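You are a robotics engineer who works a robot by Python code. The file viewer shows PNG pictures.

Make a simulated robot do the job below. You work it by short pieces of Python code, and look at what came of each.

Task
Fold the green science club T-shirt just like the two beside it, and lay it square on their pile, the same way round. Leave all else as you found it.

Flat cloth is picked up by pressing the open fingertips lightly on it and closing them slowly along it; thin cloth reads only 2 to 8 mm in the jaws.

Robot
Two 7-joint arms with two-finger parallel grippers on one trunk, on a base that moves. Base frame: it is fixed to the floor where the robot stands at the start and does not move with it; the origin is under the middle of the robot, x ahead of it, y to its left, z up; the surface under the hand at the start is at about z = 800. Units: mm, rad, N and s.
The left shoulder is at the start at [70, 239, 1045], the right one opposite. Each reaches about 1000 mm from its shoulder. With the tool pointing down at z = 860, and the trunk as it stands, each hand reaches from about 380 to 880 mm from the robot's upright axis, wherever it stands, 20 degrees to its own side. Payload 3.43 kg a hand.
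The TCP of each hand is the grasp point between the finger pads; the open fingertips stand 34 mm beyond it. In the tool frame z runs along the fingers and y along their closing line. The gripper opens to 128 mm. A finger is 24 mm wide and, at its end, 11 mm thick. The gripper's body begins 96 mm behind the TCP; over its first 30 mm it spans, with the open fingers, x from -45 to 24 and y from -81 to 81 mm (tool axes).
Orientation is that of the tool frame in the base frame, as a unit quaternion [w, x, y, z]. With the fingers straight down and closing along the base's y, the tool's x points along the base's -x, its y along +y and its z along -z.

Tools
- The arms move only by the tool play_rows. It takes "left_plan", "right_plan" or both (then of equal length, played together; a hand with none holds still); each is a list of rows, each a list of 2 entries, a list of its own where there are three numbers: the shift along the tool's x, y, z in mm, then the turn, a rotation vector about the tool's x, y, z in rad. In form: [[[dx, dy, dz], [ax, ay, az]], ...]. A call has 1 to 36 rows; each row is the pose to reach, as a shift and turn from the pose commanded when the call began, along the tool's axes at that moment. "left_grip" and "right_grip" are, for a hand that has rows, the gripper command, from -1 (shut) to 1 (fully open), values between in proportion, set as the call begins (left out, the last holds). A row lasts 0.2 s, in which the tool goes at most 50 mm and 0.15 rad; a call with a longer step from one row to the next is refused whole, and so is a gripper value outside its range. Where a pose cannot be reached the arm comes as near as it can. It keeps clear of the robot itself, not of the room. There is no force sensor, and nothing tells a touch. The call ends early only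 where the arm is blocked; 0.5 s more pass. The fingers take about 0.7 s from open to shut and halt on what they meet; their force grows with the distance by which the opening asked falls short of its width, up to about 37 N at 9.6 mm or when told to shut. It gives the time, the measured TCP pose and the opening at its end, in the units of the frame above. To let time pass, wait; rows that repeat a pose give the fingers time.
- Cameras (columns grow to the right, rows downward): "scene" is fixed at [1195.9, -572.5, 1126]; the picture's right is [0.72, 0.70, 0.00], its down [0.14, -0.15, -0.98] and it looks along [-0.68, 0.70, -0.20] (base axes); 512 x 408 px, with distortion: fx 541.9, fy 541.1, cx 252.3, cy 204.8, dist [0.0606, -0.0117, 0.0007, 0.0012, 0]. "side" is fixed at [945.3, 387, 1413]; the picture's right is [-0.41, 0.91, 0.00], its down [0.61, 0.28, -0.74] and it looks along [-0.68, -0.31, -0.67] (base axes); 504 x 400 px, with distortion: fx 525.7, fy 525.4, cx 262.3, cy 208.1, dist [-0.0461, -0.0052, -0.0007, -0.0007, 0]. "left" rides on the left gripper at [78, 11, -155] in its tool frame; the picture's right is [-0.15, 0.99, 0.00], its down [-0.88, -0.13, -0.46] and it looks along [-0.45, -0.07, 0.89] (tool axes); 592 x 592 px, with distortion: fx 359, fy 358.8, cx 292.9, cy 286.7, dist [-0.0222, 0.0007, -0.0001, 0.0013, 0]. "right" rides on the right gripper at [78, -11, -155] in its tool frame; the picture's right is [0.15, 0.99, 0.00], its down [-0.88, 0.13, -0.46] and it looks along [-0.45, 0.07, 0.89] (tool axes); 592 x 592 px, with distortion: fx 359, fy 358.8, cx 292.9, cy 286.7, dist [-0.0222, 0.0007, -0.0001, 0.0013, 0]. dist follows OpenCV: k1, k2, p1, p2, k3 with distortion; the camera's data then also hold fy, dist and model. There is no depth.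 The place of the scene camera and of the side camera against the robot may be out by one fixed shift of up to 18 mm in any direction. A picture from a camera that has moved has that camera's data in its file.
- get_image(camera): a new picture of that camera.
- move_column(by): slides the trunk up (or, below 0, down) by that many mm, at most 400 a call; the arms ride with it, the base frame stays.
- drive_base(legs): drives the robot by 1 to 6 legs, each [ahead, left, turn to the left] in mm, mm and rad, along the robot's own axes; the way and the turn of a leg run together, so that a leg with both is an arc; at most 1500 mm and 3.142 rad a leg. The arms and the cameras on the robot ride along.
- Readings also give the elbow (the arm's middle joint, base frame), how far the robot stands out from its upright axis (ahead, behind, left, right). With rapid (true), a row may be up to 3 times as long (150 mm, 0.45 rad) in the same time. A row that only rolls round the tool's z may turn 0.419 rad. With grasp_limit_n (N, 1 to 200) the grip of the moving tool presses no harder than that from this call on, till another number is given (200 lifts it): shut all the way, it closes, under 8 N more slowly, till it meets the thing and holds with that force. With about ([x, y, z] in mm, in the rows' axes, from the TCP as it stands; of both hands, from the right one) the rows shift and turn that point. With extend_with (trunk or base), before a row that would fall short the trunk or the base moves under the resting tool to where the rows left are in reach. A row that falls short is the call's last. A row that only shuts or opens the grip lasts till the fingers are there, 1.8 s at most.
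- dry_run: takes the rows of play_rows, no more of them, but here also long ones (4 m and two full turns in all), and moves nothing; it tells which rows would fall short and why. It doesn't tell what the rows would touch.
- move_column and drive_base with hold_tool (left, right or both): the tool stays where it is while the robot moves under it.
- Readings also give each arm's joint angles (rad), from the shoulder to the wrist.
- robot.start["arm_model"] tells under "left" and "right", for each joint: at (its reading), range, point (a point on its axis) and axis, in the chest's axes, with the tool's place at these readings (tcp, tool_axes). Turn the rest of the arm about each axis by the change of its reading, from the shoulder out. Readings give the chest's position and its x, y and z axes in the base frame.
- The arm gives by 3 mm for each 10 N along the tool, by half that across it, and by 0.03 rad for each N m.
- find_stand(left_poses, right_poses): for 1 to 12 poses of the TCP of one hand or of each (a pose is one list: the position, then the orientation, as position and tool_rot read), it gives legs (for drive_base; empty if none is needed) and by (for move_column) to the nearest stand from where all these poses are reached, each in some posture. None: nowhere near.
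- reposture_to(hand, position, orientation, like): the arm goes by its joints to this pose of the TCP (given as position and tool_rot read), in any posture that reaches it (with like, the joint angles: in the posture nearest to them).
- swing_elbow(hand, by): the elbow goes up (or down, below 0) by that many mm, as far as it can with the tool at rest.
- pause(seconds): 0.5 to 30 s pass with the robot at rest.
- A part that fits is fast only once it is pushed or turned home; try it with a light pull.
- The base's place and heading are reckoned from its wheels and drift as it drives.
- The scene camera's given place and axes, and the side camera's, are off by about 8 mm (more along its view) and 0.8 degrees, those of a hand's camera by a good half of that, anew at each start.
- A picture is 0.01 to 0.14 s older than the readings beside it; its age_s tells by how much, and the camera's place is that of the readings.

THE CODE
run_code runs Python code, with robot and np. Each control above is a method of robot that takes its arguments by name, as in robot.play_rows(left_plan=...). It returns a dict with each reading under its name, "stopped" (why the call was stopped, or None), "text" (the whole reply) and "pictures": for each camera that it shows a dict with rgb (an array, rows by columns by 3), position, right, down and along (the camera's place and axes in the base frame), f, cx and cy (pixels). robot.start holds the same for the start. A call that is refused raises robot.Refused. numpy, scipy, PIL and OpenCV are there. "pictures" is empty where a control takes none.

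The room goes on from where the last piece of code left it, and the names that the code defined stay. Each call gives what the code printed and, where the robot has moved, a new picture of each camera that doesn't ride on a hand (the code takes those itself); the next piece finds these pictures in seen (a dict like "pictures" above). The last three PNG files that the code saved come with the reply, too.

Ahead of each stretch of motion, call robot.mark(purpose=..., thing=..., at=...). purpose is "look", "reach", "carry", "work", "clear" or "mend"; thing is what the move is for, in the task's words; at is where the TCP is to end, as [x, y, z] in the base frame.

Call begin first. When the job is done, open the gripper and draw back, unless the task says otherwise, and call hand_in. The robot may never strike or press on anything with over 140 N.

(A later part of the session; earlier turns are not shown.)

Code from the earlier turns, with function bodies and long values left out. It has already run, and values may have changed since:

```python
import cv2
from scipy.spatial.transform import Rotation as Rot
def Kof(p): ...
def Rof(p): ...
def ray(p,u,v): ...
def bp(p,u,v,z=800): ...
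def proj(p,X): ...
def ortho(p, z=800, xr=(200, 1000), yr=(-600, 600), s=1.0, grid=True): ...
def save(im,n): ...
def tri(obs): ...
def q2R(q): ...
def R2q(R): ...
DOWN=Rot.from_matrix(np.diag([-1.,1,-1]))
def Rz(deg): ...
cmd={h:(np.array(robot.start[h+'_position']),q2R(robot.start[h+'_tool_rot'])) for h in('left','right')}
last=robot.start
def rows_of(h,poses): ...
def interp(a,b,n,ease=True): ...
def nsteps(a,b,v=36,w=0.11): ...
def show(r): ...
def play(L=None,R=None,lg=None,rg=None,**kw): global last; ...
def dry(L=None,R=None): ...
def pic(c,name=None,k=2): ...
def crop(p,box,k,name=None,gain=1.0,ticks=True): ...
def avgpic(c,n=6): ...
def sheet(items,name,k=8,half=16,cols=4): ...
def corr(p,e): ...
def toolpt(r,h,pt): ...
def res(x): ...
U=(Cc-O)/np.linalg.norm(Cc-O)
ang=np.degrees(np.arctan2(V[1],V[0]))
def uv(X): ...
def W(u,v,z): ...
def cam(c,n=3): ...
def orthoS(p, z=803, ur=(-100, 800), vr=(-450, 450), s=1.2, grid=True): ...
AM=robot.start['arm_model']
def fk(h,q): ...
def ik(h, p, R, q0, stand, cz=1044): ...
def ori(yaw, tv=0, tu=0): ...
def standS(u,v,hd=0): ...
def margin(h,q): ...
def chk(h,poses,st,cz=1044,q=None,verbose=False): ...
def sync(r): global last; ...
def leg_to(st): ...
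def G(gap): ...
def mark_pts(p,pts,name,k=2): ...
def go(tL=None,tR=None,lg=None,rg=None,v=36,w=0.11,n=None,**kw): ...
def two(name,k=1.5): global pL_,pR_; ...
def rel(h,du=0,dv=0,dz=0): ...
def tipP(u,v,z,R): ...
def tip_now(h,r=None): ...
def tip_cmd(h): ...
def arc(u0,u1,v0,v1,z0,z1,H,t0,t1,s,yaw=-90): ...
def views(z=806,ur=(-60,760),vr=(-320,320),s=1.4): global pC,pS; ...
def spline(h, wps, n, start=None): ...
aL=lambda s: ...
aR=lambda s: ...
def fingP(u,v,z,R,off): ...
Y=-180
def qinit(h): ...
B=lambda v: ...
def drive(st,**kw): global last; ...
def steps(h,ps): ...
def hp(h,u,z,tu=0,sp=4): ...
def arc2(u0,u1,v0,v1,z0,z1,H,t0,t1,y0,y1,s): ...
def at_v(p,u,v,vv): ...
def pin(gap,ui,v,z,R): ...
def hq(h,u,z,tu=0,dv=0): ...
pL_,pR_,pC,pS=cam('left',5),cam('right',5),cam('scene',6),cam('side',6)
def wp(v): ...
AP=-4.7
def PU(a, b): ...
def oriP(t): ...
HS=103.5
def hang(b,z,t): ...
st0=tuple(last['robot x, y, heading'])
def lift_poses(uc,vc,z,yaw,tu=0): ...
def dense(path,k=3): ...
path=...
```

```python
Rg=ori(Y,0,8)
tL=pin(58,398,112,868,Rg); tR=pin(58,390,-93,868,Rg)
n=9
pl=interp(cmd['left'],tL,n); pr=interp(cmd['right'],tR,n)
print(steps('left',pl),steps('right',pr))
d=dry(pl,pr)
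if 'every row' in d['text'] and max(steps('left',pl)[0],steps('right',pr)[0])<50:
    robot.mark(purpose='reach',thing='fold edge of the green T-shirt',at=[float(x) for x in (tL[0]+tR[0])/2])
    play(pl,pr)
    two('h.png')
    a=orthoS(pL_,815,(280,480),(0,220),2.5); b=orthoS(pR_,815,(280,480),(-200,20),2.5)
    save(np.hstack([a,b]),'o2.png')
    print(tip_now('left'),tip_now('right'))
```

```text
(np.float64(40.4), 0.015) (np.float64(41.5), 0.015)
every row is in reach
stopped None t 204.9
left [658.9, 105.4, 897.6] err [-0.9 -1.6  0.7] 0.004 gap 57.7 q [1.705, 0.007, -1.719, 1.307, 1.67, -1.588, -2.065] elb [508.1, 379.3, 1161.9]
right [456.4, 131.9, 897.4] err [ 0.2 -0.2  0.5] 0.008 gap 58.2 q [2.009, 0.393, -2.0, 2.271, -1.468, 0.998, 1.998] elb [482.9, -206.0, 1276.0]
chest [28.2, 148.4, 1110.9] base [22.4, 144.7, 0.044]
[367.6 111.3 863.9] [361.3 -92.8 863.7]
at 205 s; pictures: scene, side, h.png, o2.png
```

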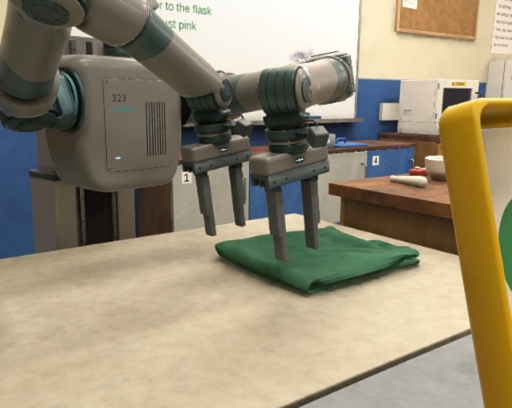

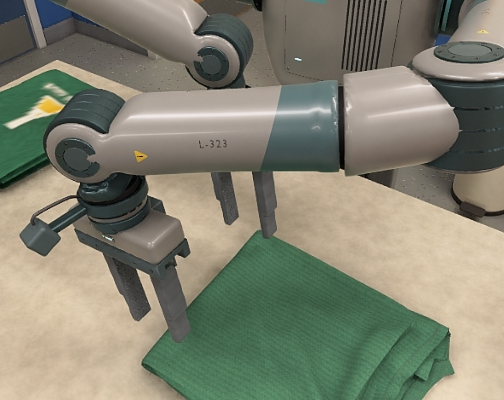

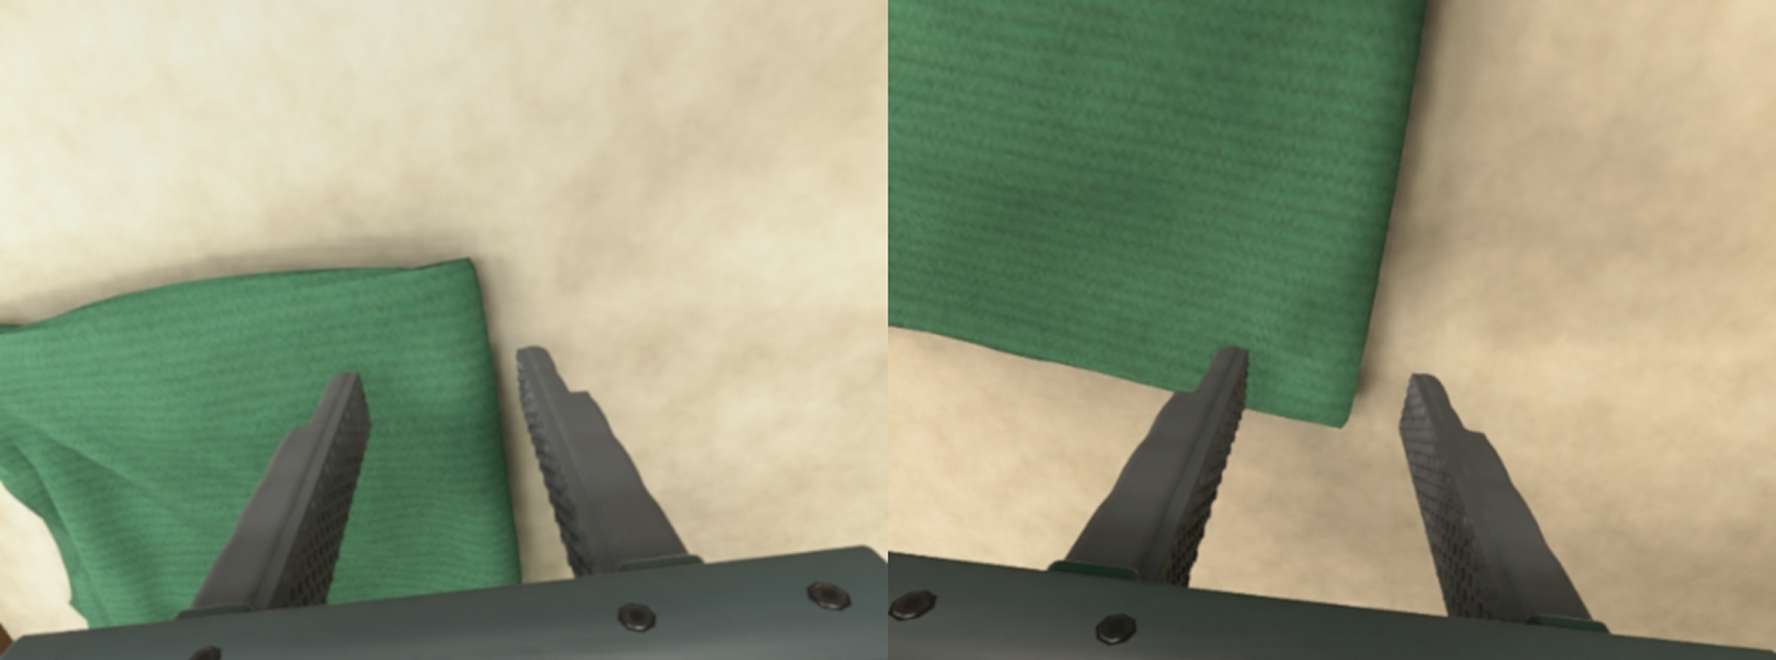

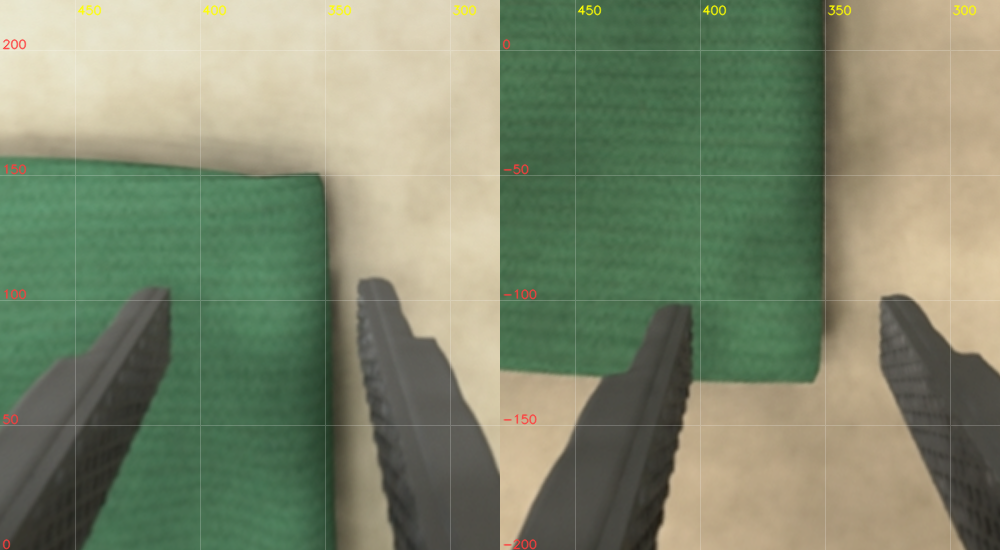

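```python
Rg=ori(Y,0,7)
UI={'left':392,'right':388.5}; VV={'left':112.5,'right':-95}
tL=pin(58,UI['left'],VV['left'],810.3,Rg); tR=pin(58,UI['right'],VV['right'],810.3,Rg)
robot.mark(purpose='reach',thing='fold edge of the green T-shirt',at=[float(x) for x in (tL[0]+tR[0])/2])
go(tL,tR,n=5)
two('h.png')
for h in('left','right'):
    g=last[h+'_finger_gap']
    print(h,[ (np.r_[uv(toolpt(last,h,[0,s*(g/2+5.5),34])),toolpt(last,h,[0,s*(g/2+5.5),34])[2]]).round(1) for s in(-1,1)])
pC=cam('scene'); save(cv2.resize(pC['rgb'][170:330,180:440],None,fx=4,fy=4,interpolation=cv2.INTER_CUBIC),'c.png')
```

```text
stopped None t 206.5
left [658.6, 101.4, 840.5] err [-0.8 -0.1  0.7] 0.003 gap 57.8 q [1.62, 0.002, -1.745, 1.3, 1.607, -1.522, -2.056] elb [508.7, 377.4, 1127.1]
right [453.4, 131.4, 840.8] err [-0.7 -0.   1. ] 0.007 gap 58.2 q [1.918, 0.347, -2.079, 2.267, -1.618, 0.965, 2.079] elb [502.1, -191.4, 1240.2]
chest [27.8, 148.3, 1110.7] base [22.4, 144.7, 0.044]
left [array([397.1, 111.7, 810.9]), array([328.8, 111.6, 802.6])]
right [array([394. , -95.5, 811.3]), array([325.3, -95.9, 802.8])]
at 207 s; pictures: scene, side, h.png, c.png
```

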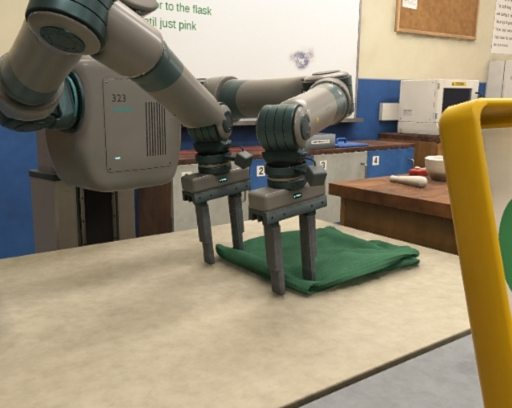

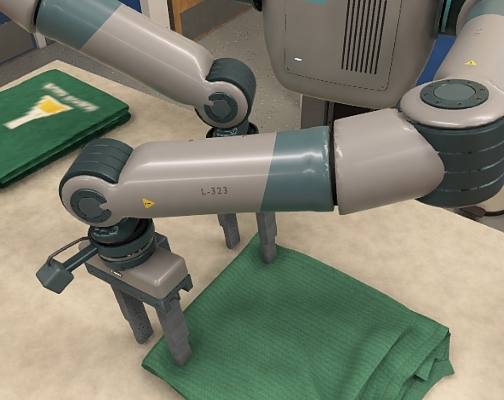

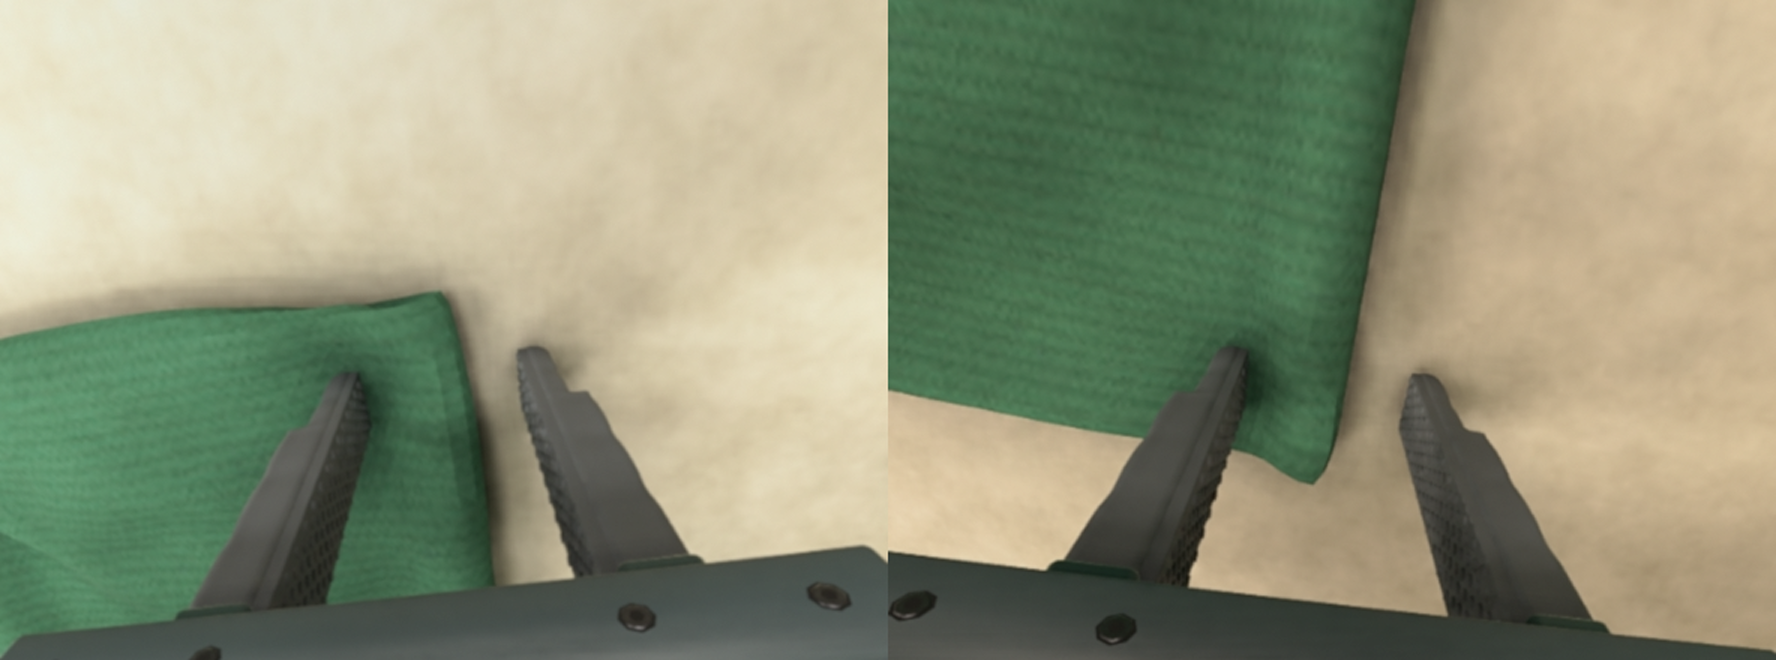

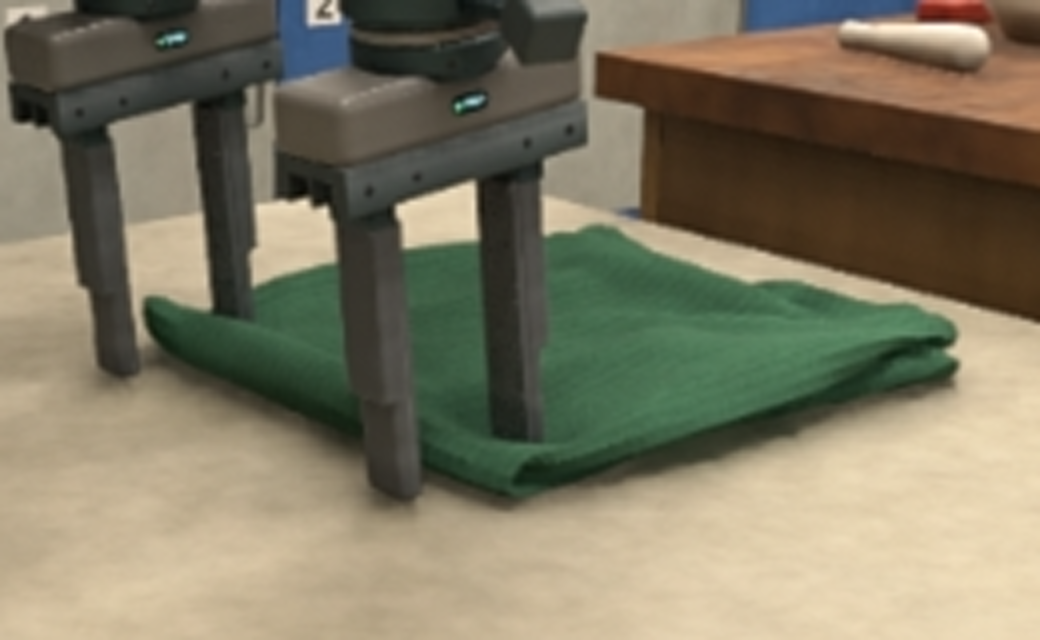

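```python
robot.mark(purpose='reach',thing='fold edge of the green T-shirt',at=[float(x) for x in (pin(8,392,112.5,809.8,Rg)[0]+pin(8,388.5,-95,809.8,Rg)[0])/2])
for g,t in((46,7.5),(34,9.5),(23,12),(14,15)):
    Rg=ori(Y,0,t)
    r=play([pin(g,UI['left'],VV['left'],809.6,Rg)],[pin(g,UI['right'],VV['right'],809.4,Rg)],G(g),G(g))
two('h.png')
pC=cam('scene'); save(cv2.resize(pC['rgb'][170:330,180:440],None,fx=4,fy=4,interpolation=cv2.INTER_CUBIC),'c.png')
```

```text
stopped None t 207.4
left [658.5, 106.0, 840.1] err [-1.8 -1.1  0.5] 0.003 gap 45.6 q [1.621, 0.01, -1.749, 1.312, 1.602, -1.524, -2.053] elb [509.4, 382.5, 1129.9]
right [455.3, 136.1, 840.7] err [ 0.3 -0.9  1.3] 0.005 gap 46.2 q [1.915, 0.34, -2.072, 2.262, -1.628, 0.962, 2.087] elb [502.1, -186.5, 1235.3]
chest [27.9, 148.0, 1110.6] base [22.4, 144.6, 0.044]
stopped None t 208.5
left [660.0, 111.2, 840.9] err [-1.1 -0.8  1.5] 0.005 gap 33.9 q [1.641, 0.0, -1.78, 1.306, 1.614, -1.529, -2.053] elb [511.8, 375.6, 1133.5]
right [455.3, 141.7, 840.9] err [-0.5 -0.2  1.7] 0.008 gap 34.4 q [1.908, 0.351, -2.065, 2.267, -1.651, 0.944, 2.098] elb [503.3, -190.5, 1231.4]
chest [26.8, 146.3, 1109.9] base [22.4, 144.7, 0.044]
stopped None t 210.0
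left [660.2, 115.1, 841.3] err [-1.6 -0.9  2. ] 0.007 gap 23.0 q [1.646, -0.019, -1.796, 1.285, 1.611, -1.562, -2.056] elb [510.7, 367.5, 1133.7]
right [455.7, 145.1, 839.8] err [-0.7 -0.8  0.7] 0.008 gap 23.6 q [1.892, 0.374, -2.058, 2.279, -1.695, 0.918, 2.11] elb [501.5, -201.2, 1226.1]
chest [26.8, 146.2, 1109.9] base [22.4, 144.7, 0.044]
stopped None t 210.7
left [661.0, 117.2, 840.2] err [-1.2 -1.6  1. ] 0.006 gap 14.0 q [1.653, -0.04, -1.813, 1.272, 1.6, -1.588, -2.051] elb [510.5, 362.3, 1137.0]
right [456.8, 147.0, 839.7] err [-0.1 -1.7  0.7] 0.006 gap 15.0 q [1.876, 0.4, -2.051, 2.295, -1.744, 0.894, 2.126] elb [499.5, -209.0, 1216.6]
chest [26.7, 146.1, 1109.9] base [22.4, 144.6, 0.044]
at 211 s; pictures: scene, side, h.png, c.png
```

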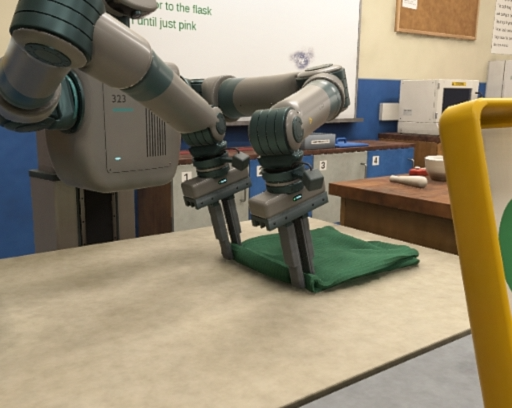

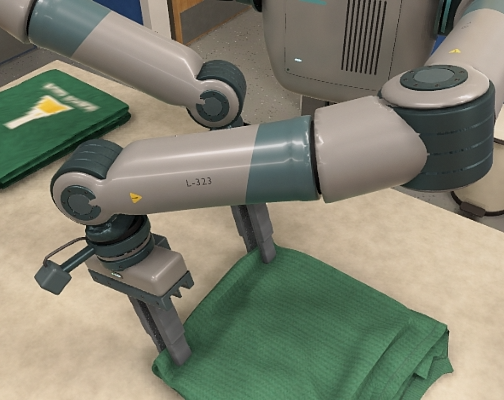

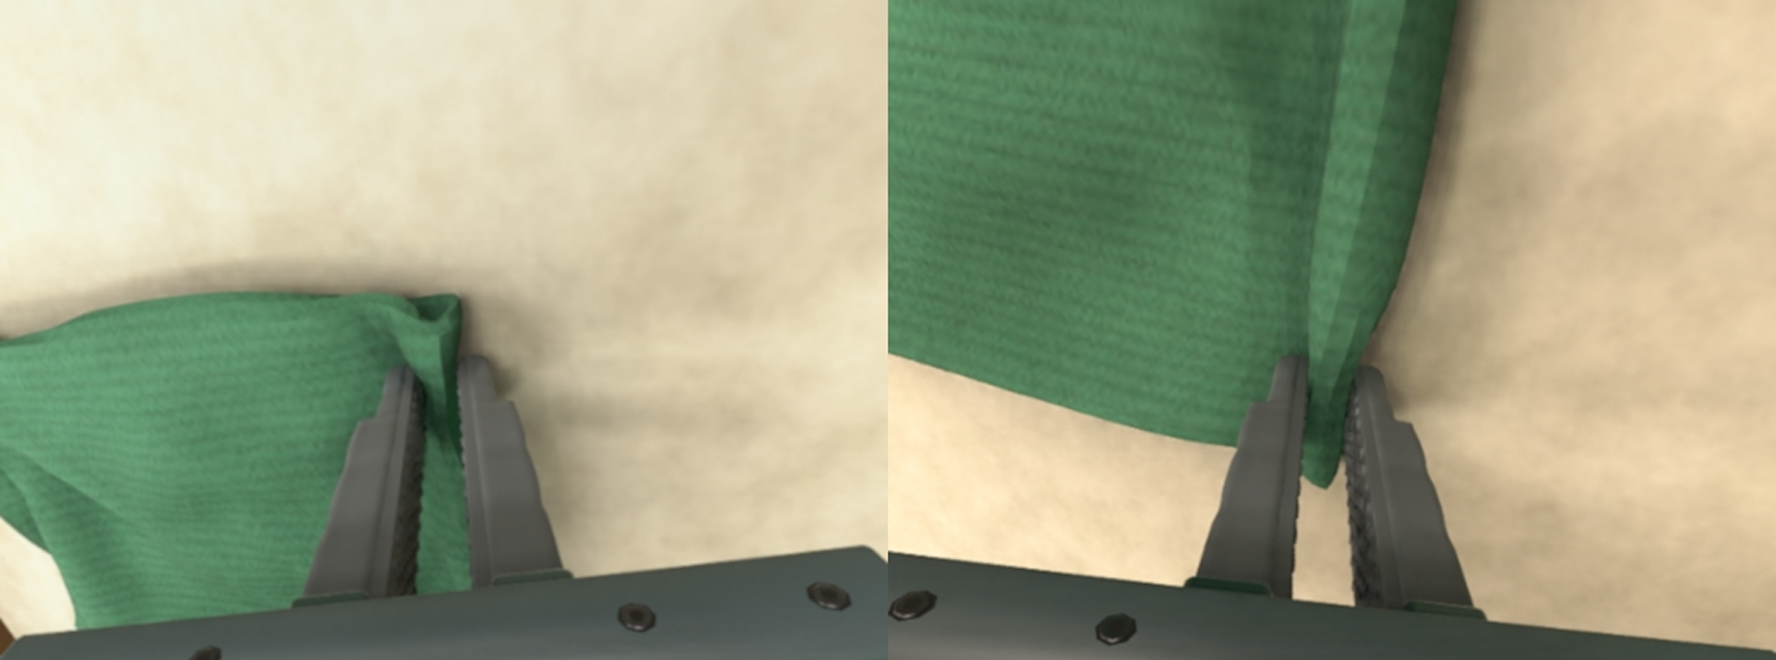

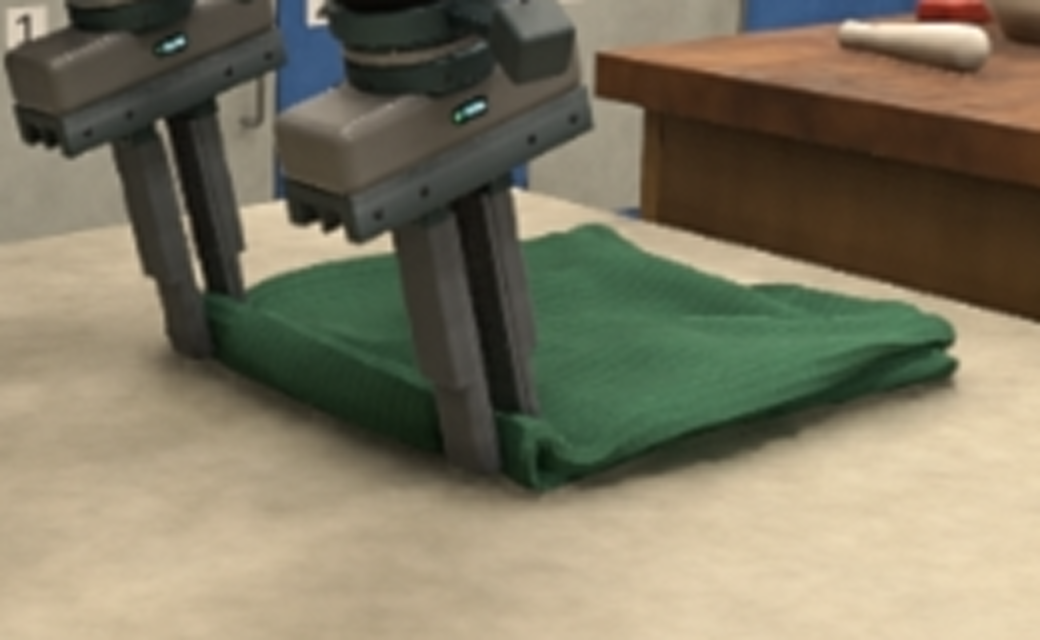

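```python
Rg=ori(Y,0,15)
r=play([pin(8,UI['left'],VV['left'],809.8,Rg)],[pin(8,UI['right'],VV['right'],809.6,Rg)],-1,-1)
two('h.png')
```

```text
stopped None t 211.7
left [661.4, 120.6, 841.8] err [-1.3 -1.1  1.6] 0.006 gap 8.1 q [1.653, -0.035, -1.813, 1.276, 1.6, -1.59, -2.053] elb [511.7, 364.1, 1136.9]
right [455.9, 150.7, 843.7] err [-1.4 -0.8  3.7] 0.007 gap 8.2 q [1.885, 0.391, -2.054, 2.29, -1.74, 0.883, 2.131] elb [501.9, -208.5, 1221.9]
chest [27.2, 146.4, 1110.9] base [22.4, 144.6, 0.044]
at 212 s; pictures: scene, side, h.png
```

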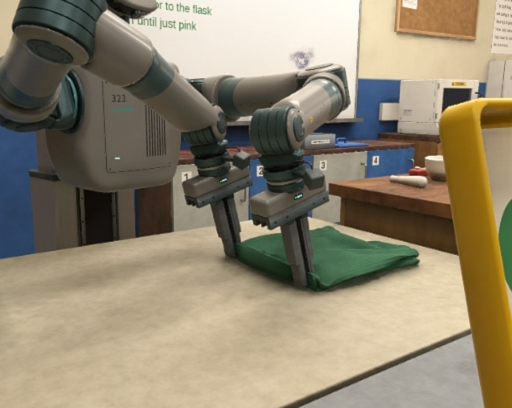

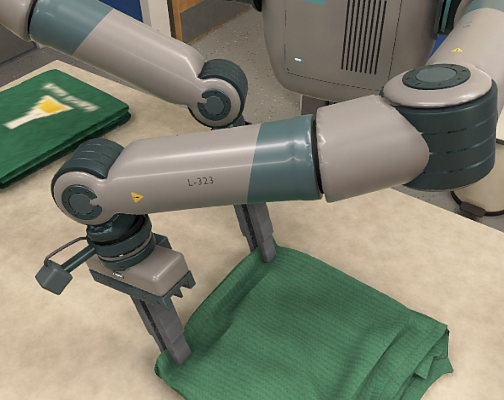

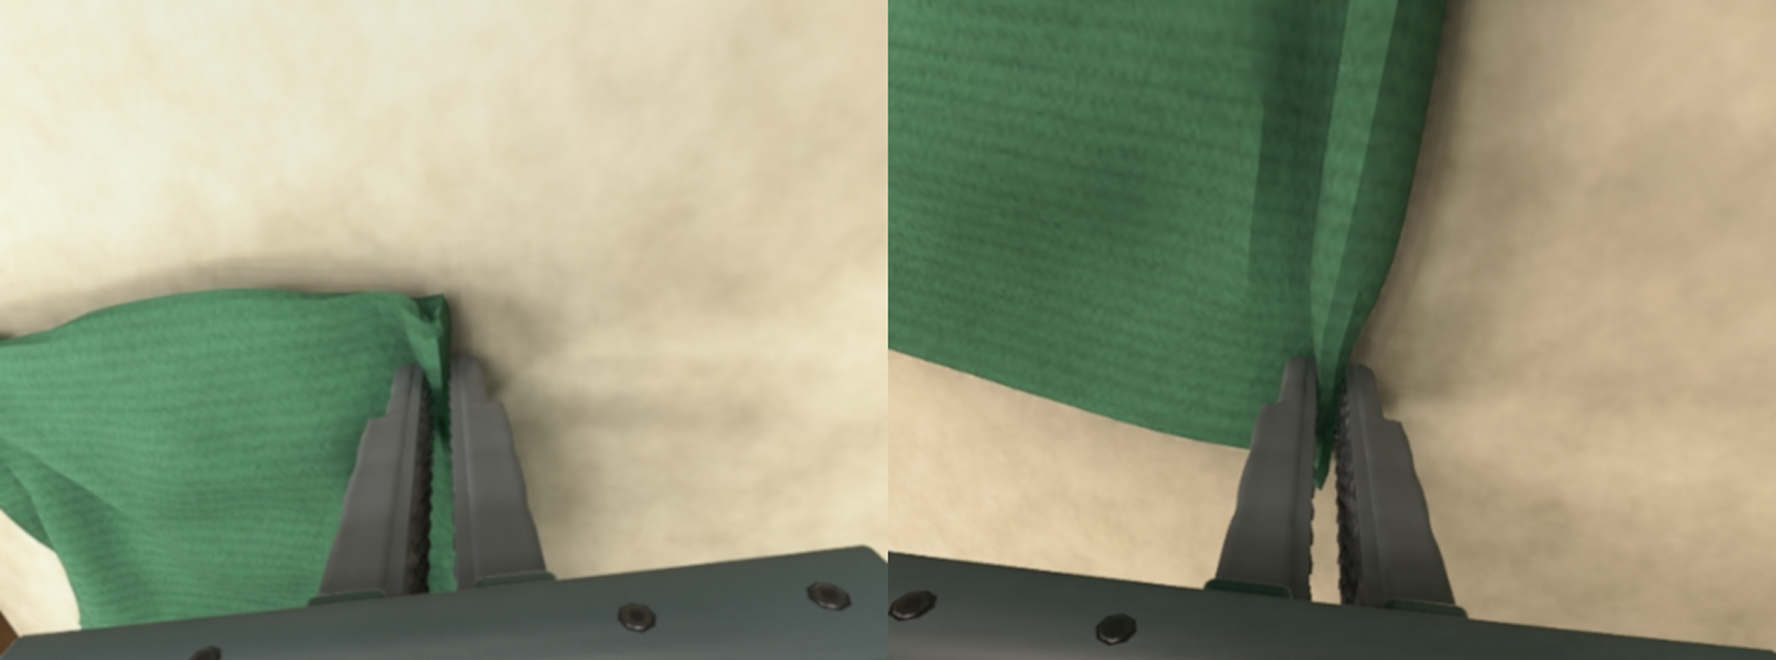

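```python
cmd0={h:cmd[h] for h in cmd}
robot.mark(purpose='carry',thing='folded green T-shirt',at=[float(x) for x in (cmd['left'][0]+cmd['right'][0])/2+[0,0,220]])
r=robot.move_column(by=220); sync(r)
print(tip_now('left'),tip_now('right'))
two('h.png')
pC=cam('scene'); save(cv2.resize(pC['rgb'][60:330,150:450],None,fx=3,fy=3,interpolation=cv2.INTER_CUBIC),'c.png')
```

```text
stopped None t 214.8
left [662.0, 120.6, 1060.7] err [0. 0. 0.] 0.0 gap 7.4 q [1.651, -0.035, -1.819, 1.278, 1.602, -1.585, -2.049] elb [508.5, 362.3, 1357.7]
right [456.7, 152.1, 1059.5] err [0. 0. 0.] 0.0 gap 7.7 q [1.876, 0.387, -2.059, 2.29, -1.751, 0.883, 2.138] elb [503.0, -205.2, 1442.8]
chest [28.1, 145.7, 1332.0] base [22.4, 144.7, 0.044]
[ 387.1  111.7 1027.9] [ 385.3  -95.7 1026.7]
at 215 s; pictures: scene, side, h.png, c.png
```

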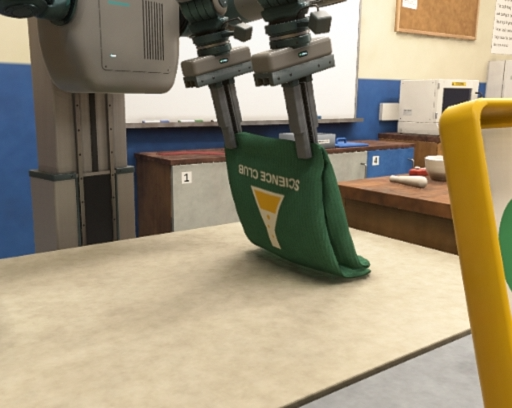

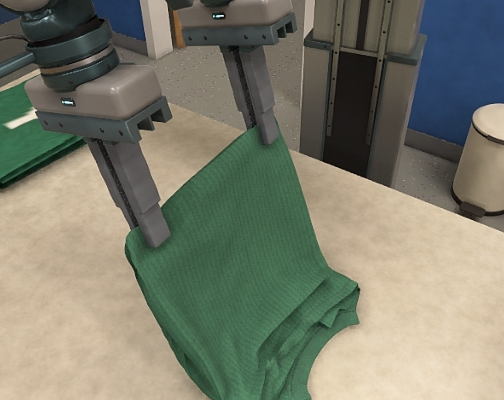

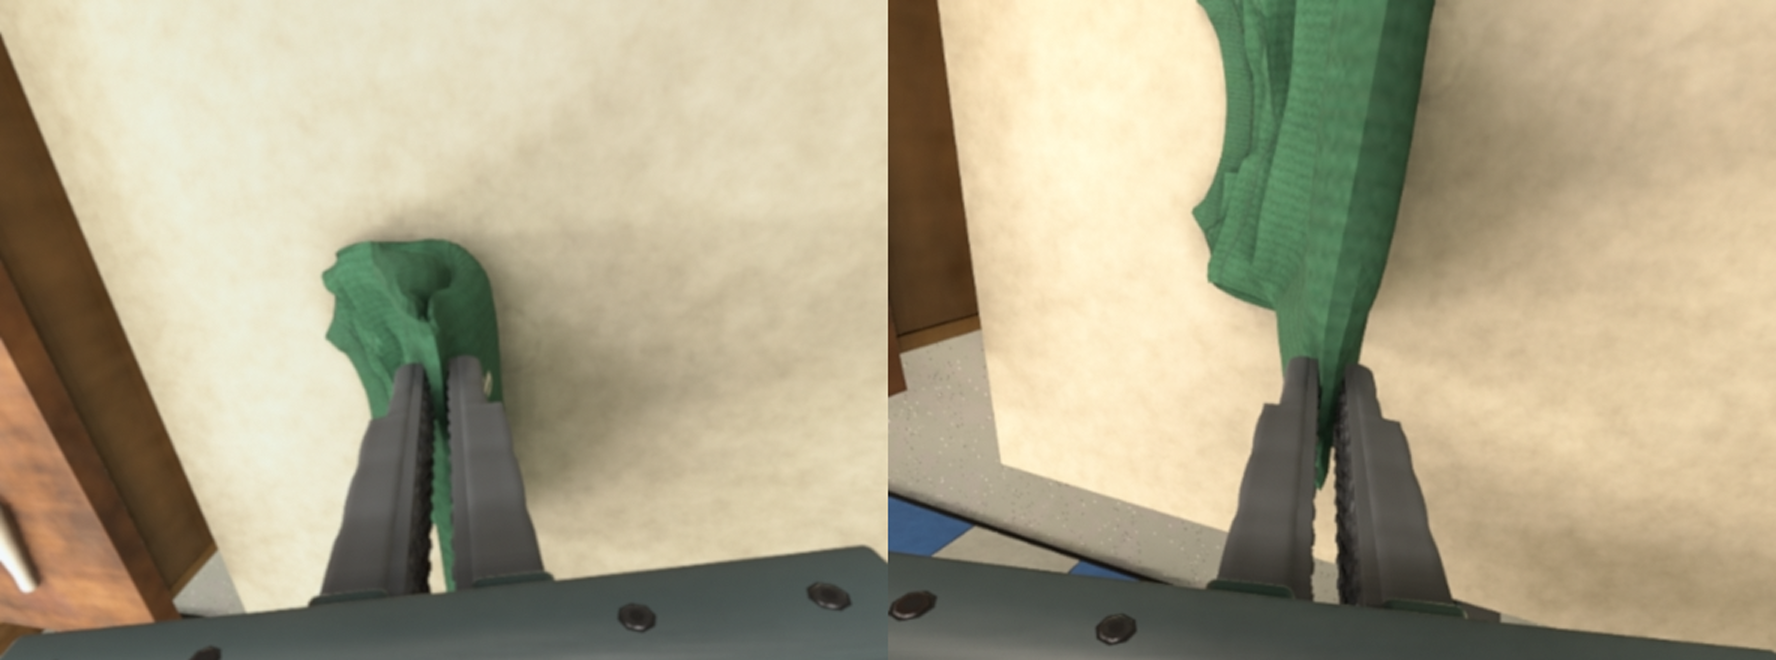

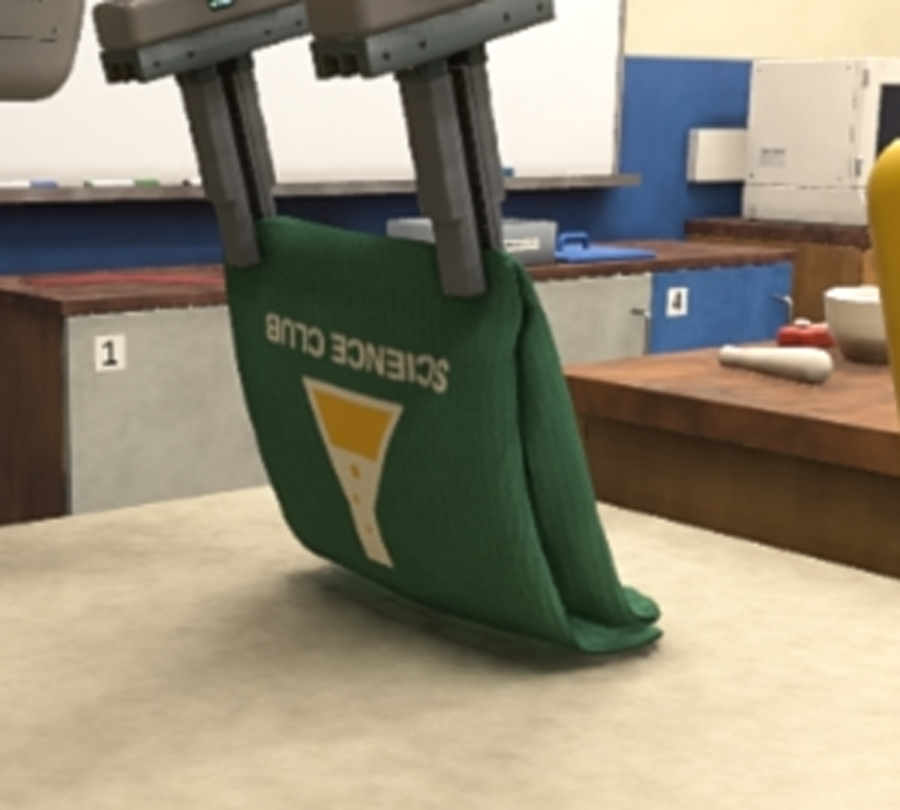

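```python
R0=ori(Y,0,0)
tL=tipP(441,112,1165,R0); tR=tipP(438.5,-95.5,1165,R0)
pl=spline('left',[(412,112,1090,ori(Y,0,8)),(441,112,1165,R0)],8); pr=spline('right',[(409.5,-95.5,1090,ori(Y,0,8)),(438.5,-95.5,1165,R0)],8)
print(steps('left',pl),steps('right',pr)); d=dry(pl,pr)
if 'every row' in d['text']:
    robot.mark(purpose='carry',thing='folded green T-shirt',at=[float(x) for x in (tL[0]+tR[0])/2])
    play(pl,pr)
    two('h.png')
    pC=cam('scene'); save(cv2.resize(pC['rgb'][20:300,150:450],None,fx=3,fy=3,interpolation=cv2.INTER_CUBIC),'c.png')
    pS=cam('side'); save(cv2.resize(pS['rgb'],None,fx=2,fy=2,interpolation=cv2.INTER_CUBIC),'s.png')
```

```text
(np.float64(23.0), 0.04) (np.float64(23.2), 0.041)
every row is in reach
stopped None t 217.8
left [670.7, 183.9, 1197.4] err [-1.4  1.5 -1.6] 0.006 gap 7.3 q [1.784, 0.234, -1.62, 1.419, 1.77, -1.597, -2.166] elb [492.9, 476.4, 1420.3]
right [465.1, 213.4, 1201.2] err [-1.8  0.1  2.2] 0.008 gap 7.6 q [2.112, 0.161, -1.85, 1.991, -1.136, 1.211, 1.878] elb [476.5, -106.6, 1542.8]
chest [28.4, 148.1, 1329.9] base [22.4, 144.7, 0.044]
at 218 s; pictures: scene, side, h.png, c.png, s.png
```

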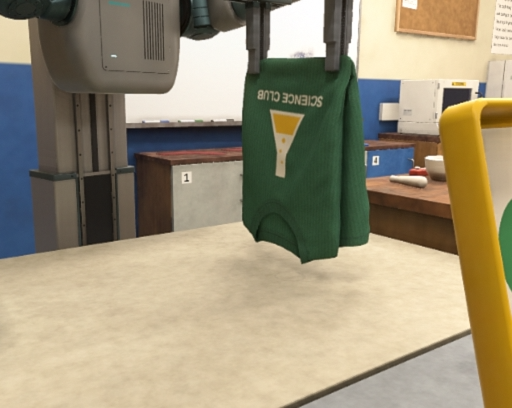

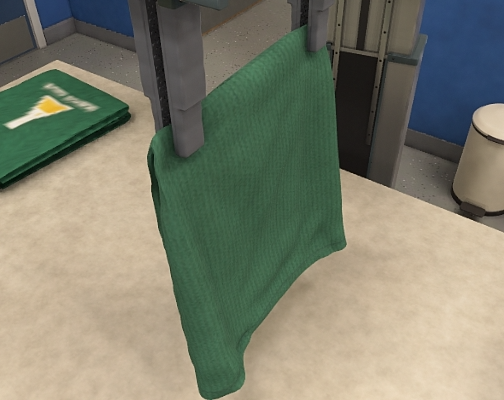

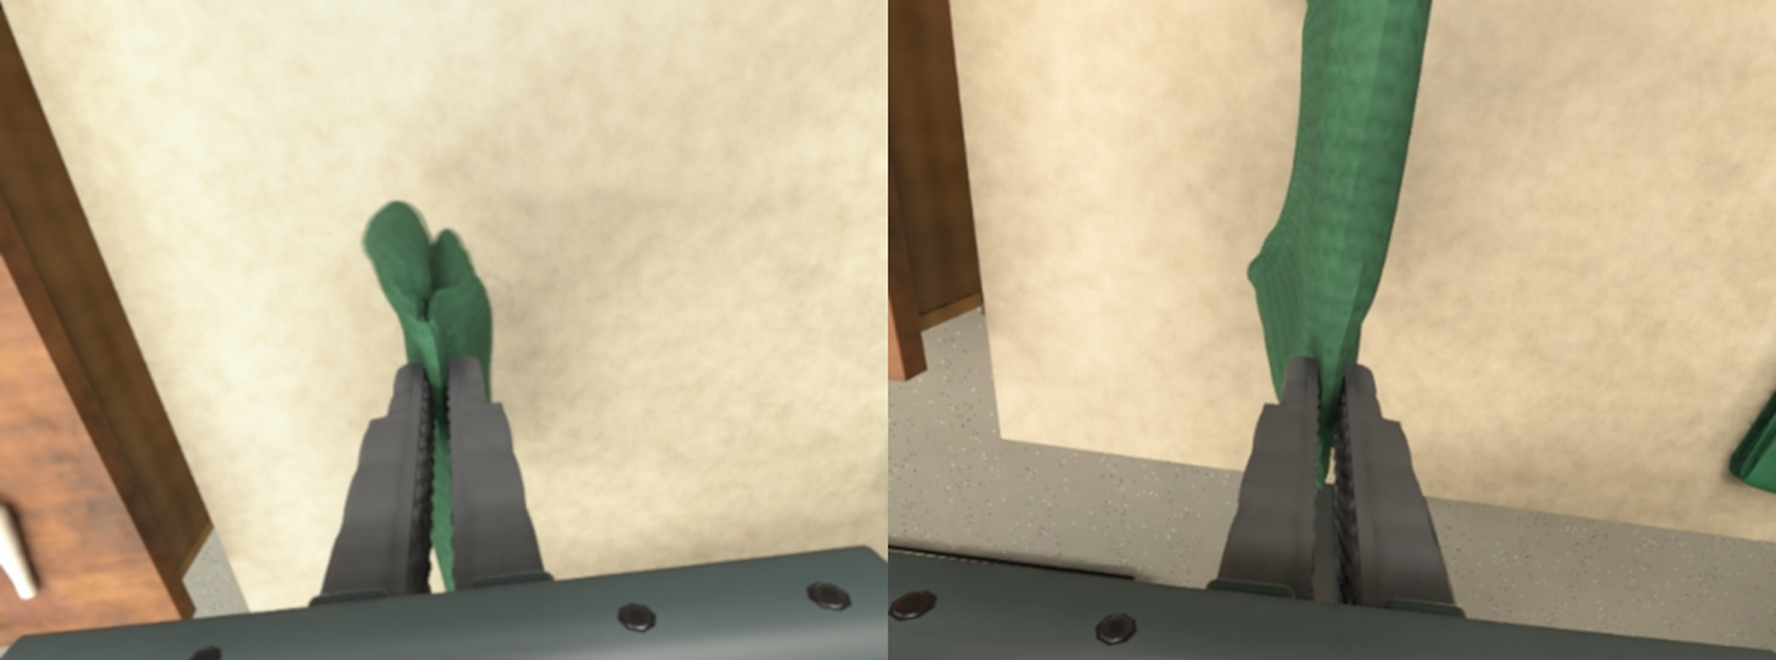

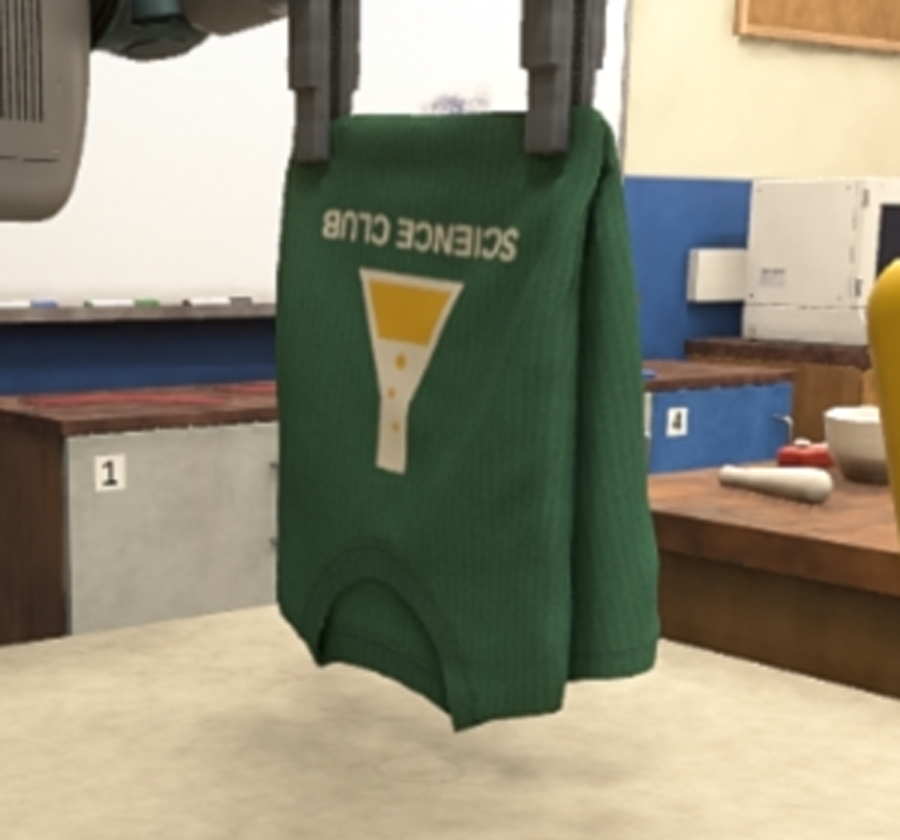

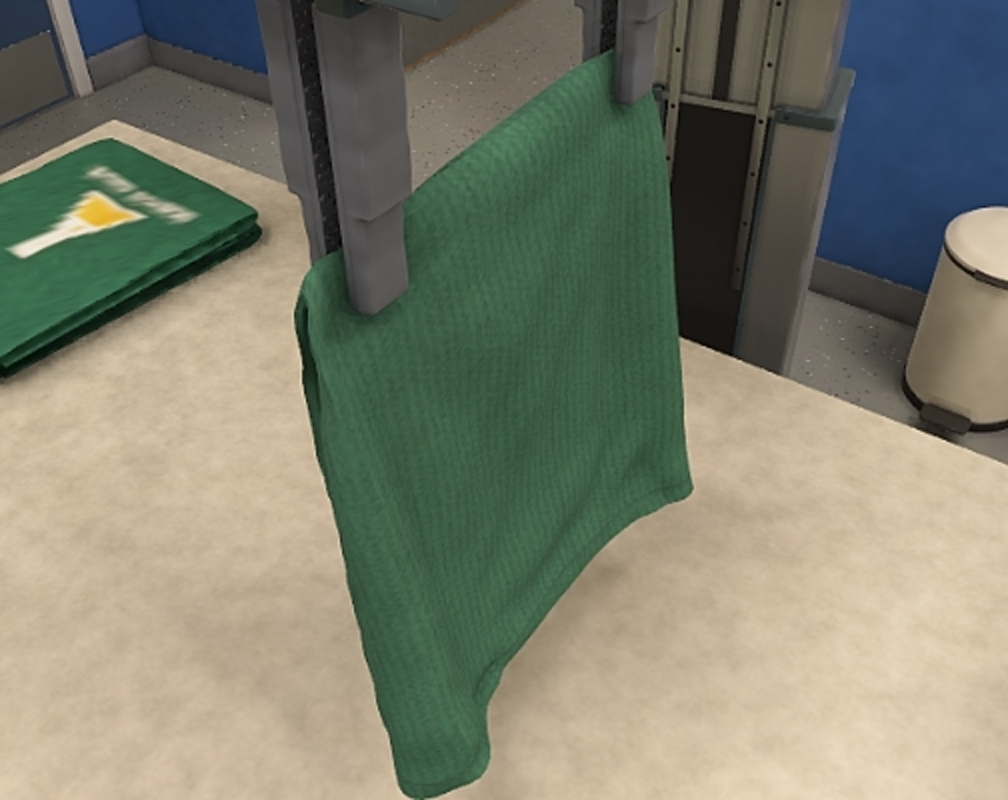

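```python
def at_u(p,px,u):
    a=bp(p,px,800); c=np.array(p['position'],float); a=np.array(a,float).ravel()
    ua,uc=uv(a)[0],uv(c)[0]; t=(u-uc)/(ua-uc); X=c+t*(a-c); return np.r_[uv(X),X[2]].round(1)
for nm,px in(('collar far',(302.3,263.3)),('collar near',(256.7,241.7)),('sh far',(337.7,256.7)),('sh near',(243.3,223.3)),('tipL',(331.5,71)),('tipR',(253.7,73.7)),('fold mid',(295,57.7))):
    try: print(nm,at_u(pC,px,430))
    except Exception as e: print(e)
```

```text
setting an array element with a sequence. The requested array has an inhomogeneous shape after 3 dimensions. The detected shape was (1, 1, 2) + inhomogeneous part.
setting an array element with a sequence. The requested array has an inhomogeneous shape after 3 dimensions. The detected shape was (1, 1, 2) + inhomogeneous part.
setting an array element with a sequence. The requested array has an inhomogeneous shape after 3 dimensions. The detected shape was (1, 1, 2) + inhomogeneous part.
setting an array element with a sequence. The requested array has an inhomogeneous shape after 3 dimensions. The detected shape was (1, 1, 2) + inhomogeneous part.
setting an array element with a sequence. The requested array has an inhomogeneous shape after 3 dimensions. The detected shape was (1, 1, 2) + inhomogeneous part.
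setting an array element with a sequence. The requested array has an inhomogeneous shape after 3 dimensions. The detected shape was (1, 1, 2) + inhomogeneous part.
setting an array element with a sequence. The requested array has an inhomogeneous shape after 3 dimensions. The detected shape was (1, 1, 2) + inhomogeneous part.
at 218 s; pictures: none, as the robot has not moved
```

```python
def at_u(p,u,v,uu):
    d=ray(p,u,v); o=np.array(p['position']); t=(uu-uv(o)[0])/(d[:2]@U); X=o+t*d; return np.r_[uv(X),X[2]].round(1)
for nm,px in(('collar far',(302.3,263.3)),('collar near',(256.7,241.7)),('sh far',(337.7,256.7)),('sh near',(243.3,223.3)),('tipL',(331.5,71)),('tipR',(253.7,73.7)),('fold mid',(295,57.7))):
    print(nm,at_u(pC,*px,430))
def T(obs):
    X,e=tri(obs); return np.r_[uv(X),X[2]].round(1),e
print('hem far',T([(pC,366,243.3),(pS,205,397),(pL_,263,136)]))
print('sh far',T([(pC,337.7,256.7),(pL_,298,153.5)]))
print('hem near',T([(pS,346,246.5),(pR_,241,180)]))
print(tip_now('left'),tip_now('right'))
```

```text
collar far [430.   57.1 821.2]
collar near [430.  -81.8 831.7]
sh far [430.  145.3 855.7]
sh near [ 430.  -128.8  861.3]
tipL [ 430.   113.1 1164.9]
tipR [ 430.   -98.4 1166.7]
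fold mid [ 430.    21.8 1190.6]
hem far (array([473.9, 163.4, 875.7]), [array([-2.2,  0.5]), array([-5.7,  0.2]), array([-5.7,  2.2])])
sh far (array([429.7, 139.2, 854.9]), [array([-2.7, -0.4]), array([-2.7, -2.4])])
hem near (array([ 502.4, -120.6,  881.1]), [array([-1.2,  0.2]), array([-1.2,  0.6])])
[ 442.1  110.5 1163.4] [ 438.3  -97.2 1167.2]
at 218 s; pictures: none, as the robot has not moved
```

```python
HS=103.7
def pair(uc,vc,z,hd,t):
    # both hands on the fold edge; hd = direction the print faces (deg from +v toward +u), t = forward lean
    a=np.radians(hd); d=np.array([np.cos(a),-np.sin(a)])*HS
    R=Rz(ang+hd)*Rot.from_rotvec(np.radians([0,-t,0]))*Rz(-90)*DOWN
    return tipP(uc+d[0],vc+d[1],z,R),tipP(uc-d[0],vc-d[1],z,R)
a,b=pair(440,8,1165,-90,0); print(a[0]-cmd['left'][0],b[0]-cmd['right'][0],(a[1].inv()*cmd['left'][1]).magnitude())
n=22; s=np.arange(1,n+1)/n; s=0.45*s+0.55*(0.5-0.5*np.cos(np.pi*s))
sm=lambda x: np.clip(x,0,1)**2*(3-2*np.clip(x,0,1))
ps=[pair(440-10*x,8+53*x,1165+30*sm(x*2.5),-90+102*x,25*sm((x-0.35)/0.65)) for x in s]
pl=[p[0] for p in ps]; pr=[p[1] for p in ps]
print(steps('left',pl),steps('right',pr)); d=dry(pl,pr)
st0=tuple(last['robot x, y, heading'])
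print(chk('left',pl[3::3],st0,1330,verbose=True)); print(chk('right',pr[3::3],st0,1330,verbose=True))
```

```text
[-0.457 -0.939  0.   ] [0.044 1.513 0.   ] 1.1417364645238394e-16
(np.float64(9.9), 0.118) (np.float64(13.1), 0.118)
every row is in reach
    [ 1.79  0.25 -1.64  1.36  1.78 -1.61 -2.02] elbow [ 705. -119.] 1423.0 0.0
    [ 1.82  0.29 -1.65  1.37  1.81 -1.62 -1.8 ] elbow [ 720. -128.] 1434.0 0.0
    [ 1.84  0.36 -1.66  1.43  1.83 -1.59 -1.5 ] elbow [ 746. -144.] 1441.0 0.0
    [ 1.86  0.5  -1.66  1.65  1.76 -1.46 -1.11] elbow [ 797. -177.] 1441.0 0.0
    [ 1.87  0.6  -1.66  1.89  1.58 -1.38 -0.65] elbow [ 830. -204.] 1441.0 0.0
    [ 1.89  0.61 -1.67  2.04  1.45 -1.41 -0.27] elbow [ 831. -208.] 1447.0 0.0
    [ 1.91  0.58 -1.68  2.08  1.42 -1.47 -0.05] elbow [ 820. -201.] 1455.0 0.0
[(0, 0.4, 6), (0, 0.39, 6), (0, 0.41, 6), (0, 0.54, 6), (0, 0.62, 4), (0, 0.47, 4), (0, 0.43, 4)]
    [ 2.08  0.21 -1.83  1.98 -1.15  1.26  1.61] elbow [ 94. -30.] 1531.0 0.0
    [ 2.06  0.3  -1.79  1.99 -1.15  1.33  1.31] elbow [ 61. -27.] 1524.0 0.0
    [ 2.04  0.36 -1.77  1.97 -1.18  1.41  0.95] elbow [ 33. -23.] 1513.0 0.0
    [ 2.05  0.37 -1.79  1.98 -1.3   1.47  0.64] elbow [ 28. -25.] 1515.0 0.0
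    [ 2.06  0.4  -1.82  2.04 -1.48  1.45  0.4 ] elbow [ 14. -28.] 1517.0 0.0
    [ 2.06  0.46 -1.84  2.08 -1.62  1.39  0.18] elbow [-10. -29.] 1509.0 0.0
    [ 2.04  0.51 -1.84  2.06 -1.67  1.33 -0.02] elbow [-28. -29.] 1499.0 0.0
[(0, 0.54, 4), (0, 0.53, 4), (0, 0.54, 4), (0, 0.53, 4), (0, 0.47, 4), (0, 0.44, 4), (0, 0.45, 4)]
at 218 s; pictures: scene, side
```

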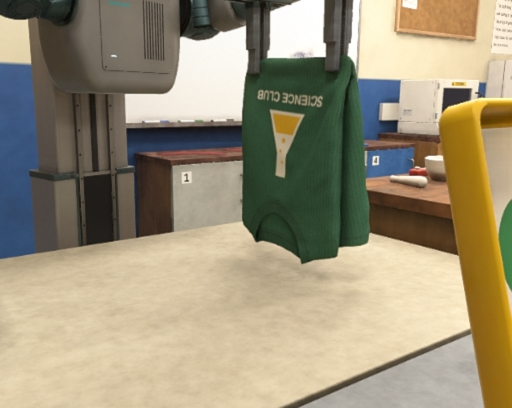

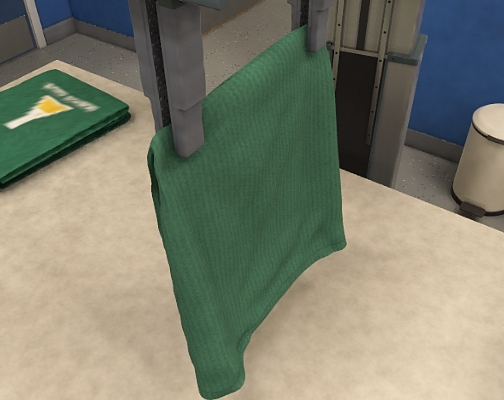

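```python
robot.mark(purpose='carry',thing='folded green T-shirt',at=[float(x) for x in (pl[-1][0]+pr[-1][0])/2])
play(pl,pr)
two('h.png')
pC=cam('scene'); save(cv2.resize(pC['rgb'][0:300,180:480],None,fx=3,fy=3,interpolation=cv2.INTER_CUBIC),'c.png')
pS=cam('side'); save(cv2.resize(pS['rgb'],None,fx=2,fy=2,interpolation=cv2.INTER_CUBIC),'s.png')
print(tip_now('left'),tip_now('right'))
```

```text
stopped None t 223.1
left [599.4, 284.2, 1225.6] err [-1.3  1.6 -0.2] 0.007 gap 7.3 q [1.957, 0.571, -1.723, 2.115, 1.435, -1.438, -0.014] elb [425.2, 611.9, 1469.3]
right [609.5, 75.5, 1226.1] err [-1.1  0.   0.3] 0.005 gap 7.0 q [2.023, 0.527, -1.799, 2.098, -1.677, 1.375, 0.003] elb [464.9, -261.2, 1492.6]
chest [28.2, 148.0, 1330.5] base [22.4, 144.7, 0.044]
[ 532.7   38.1 1194.8] [ 328.4   81.5 1195.3]
at 224 s; pictures: scene, side, h.png, c.png, s.png
```

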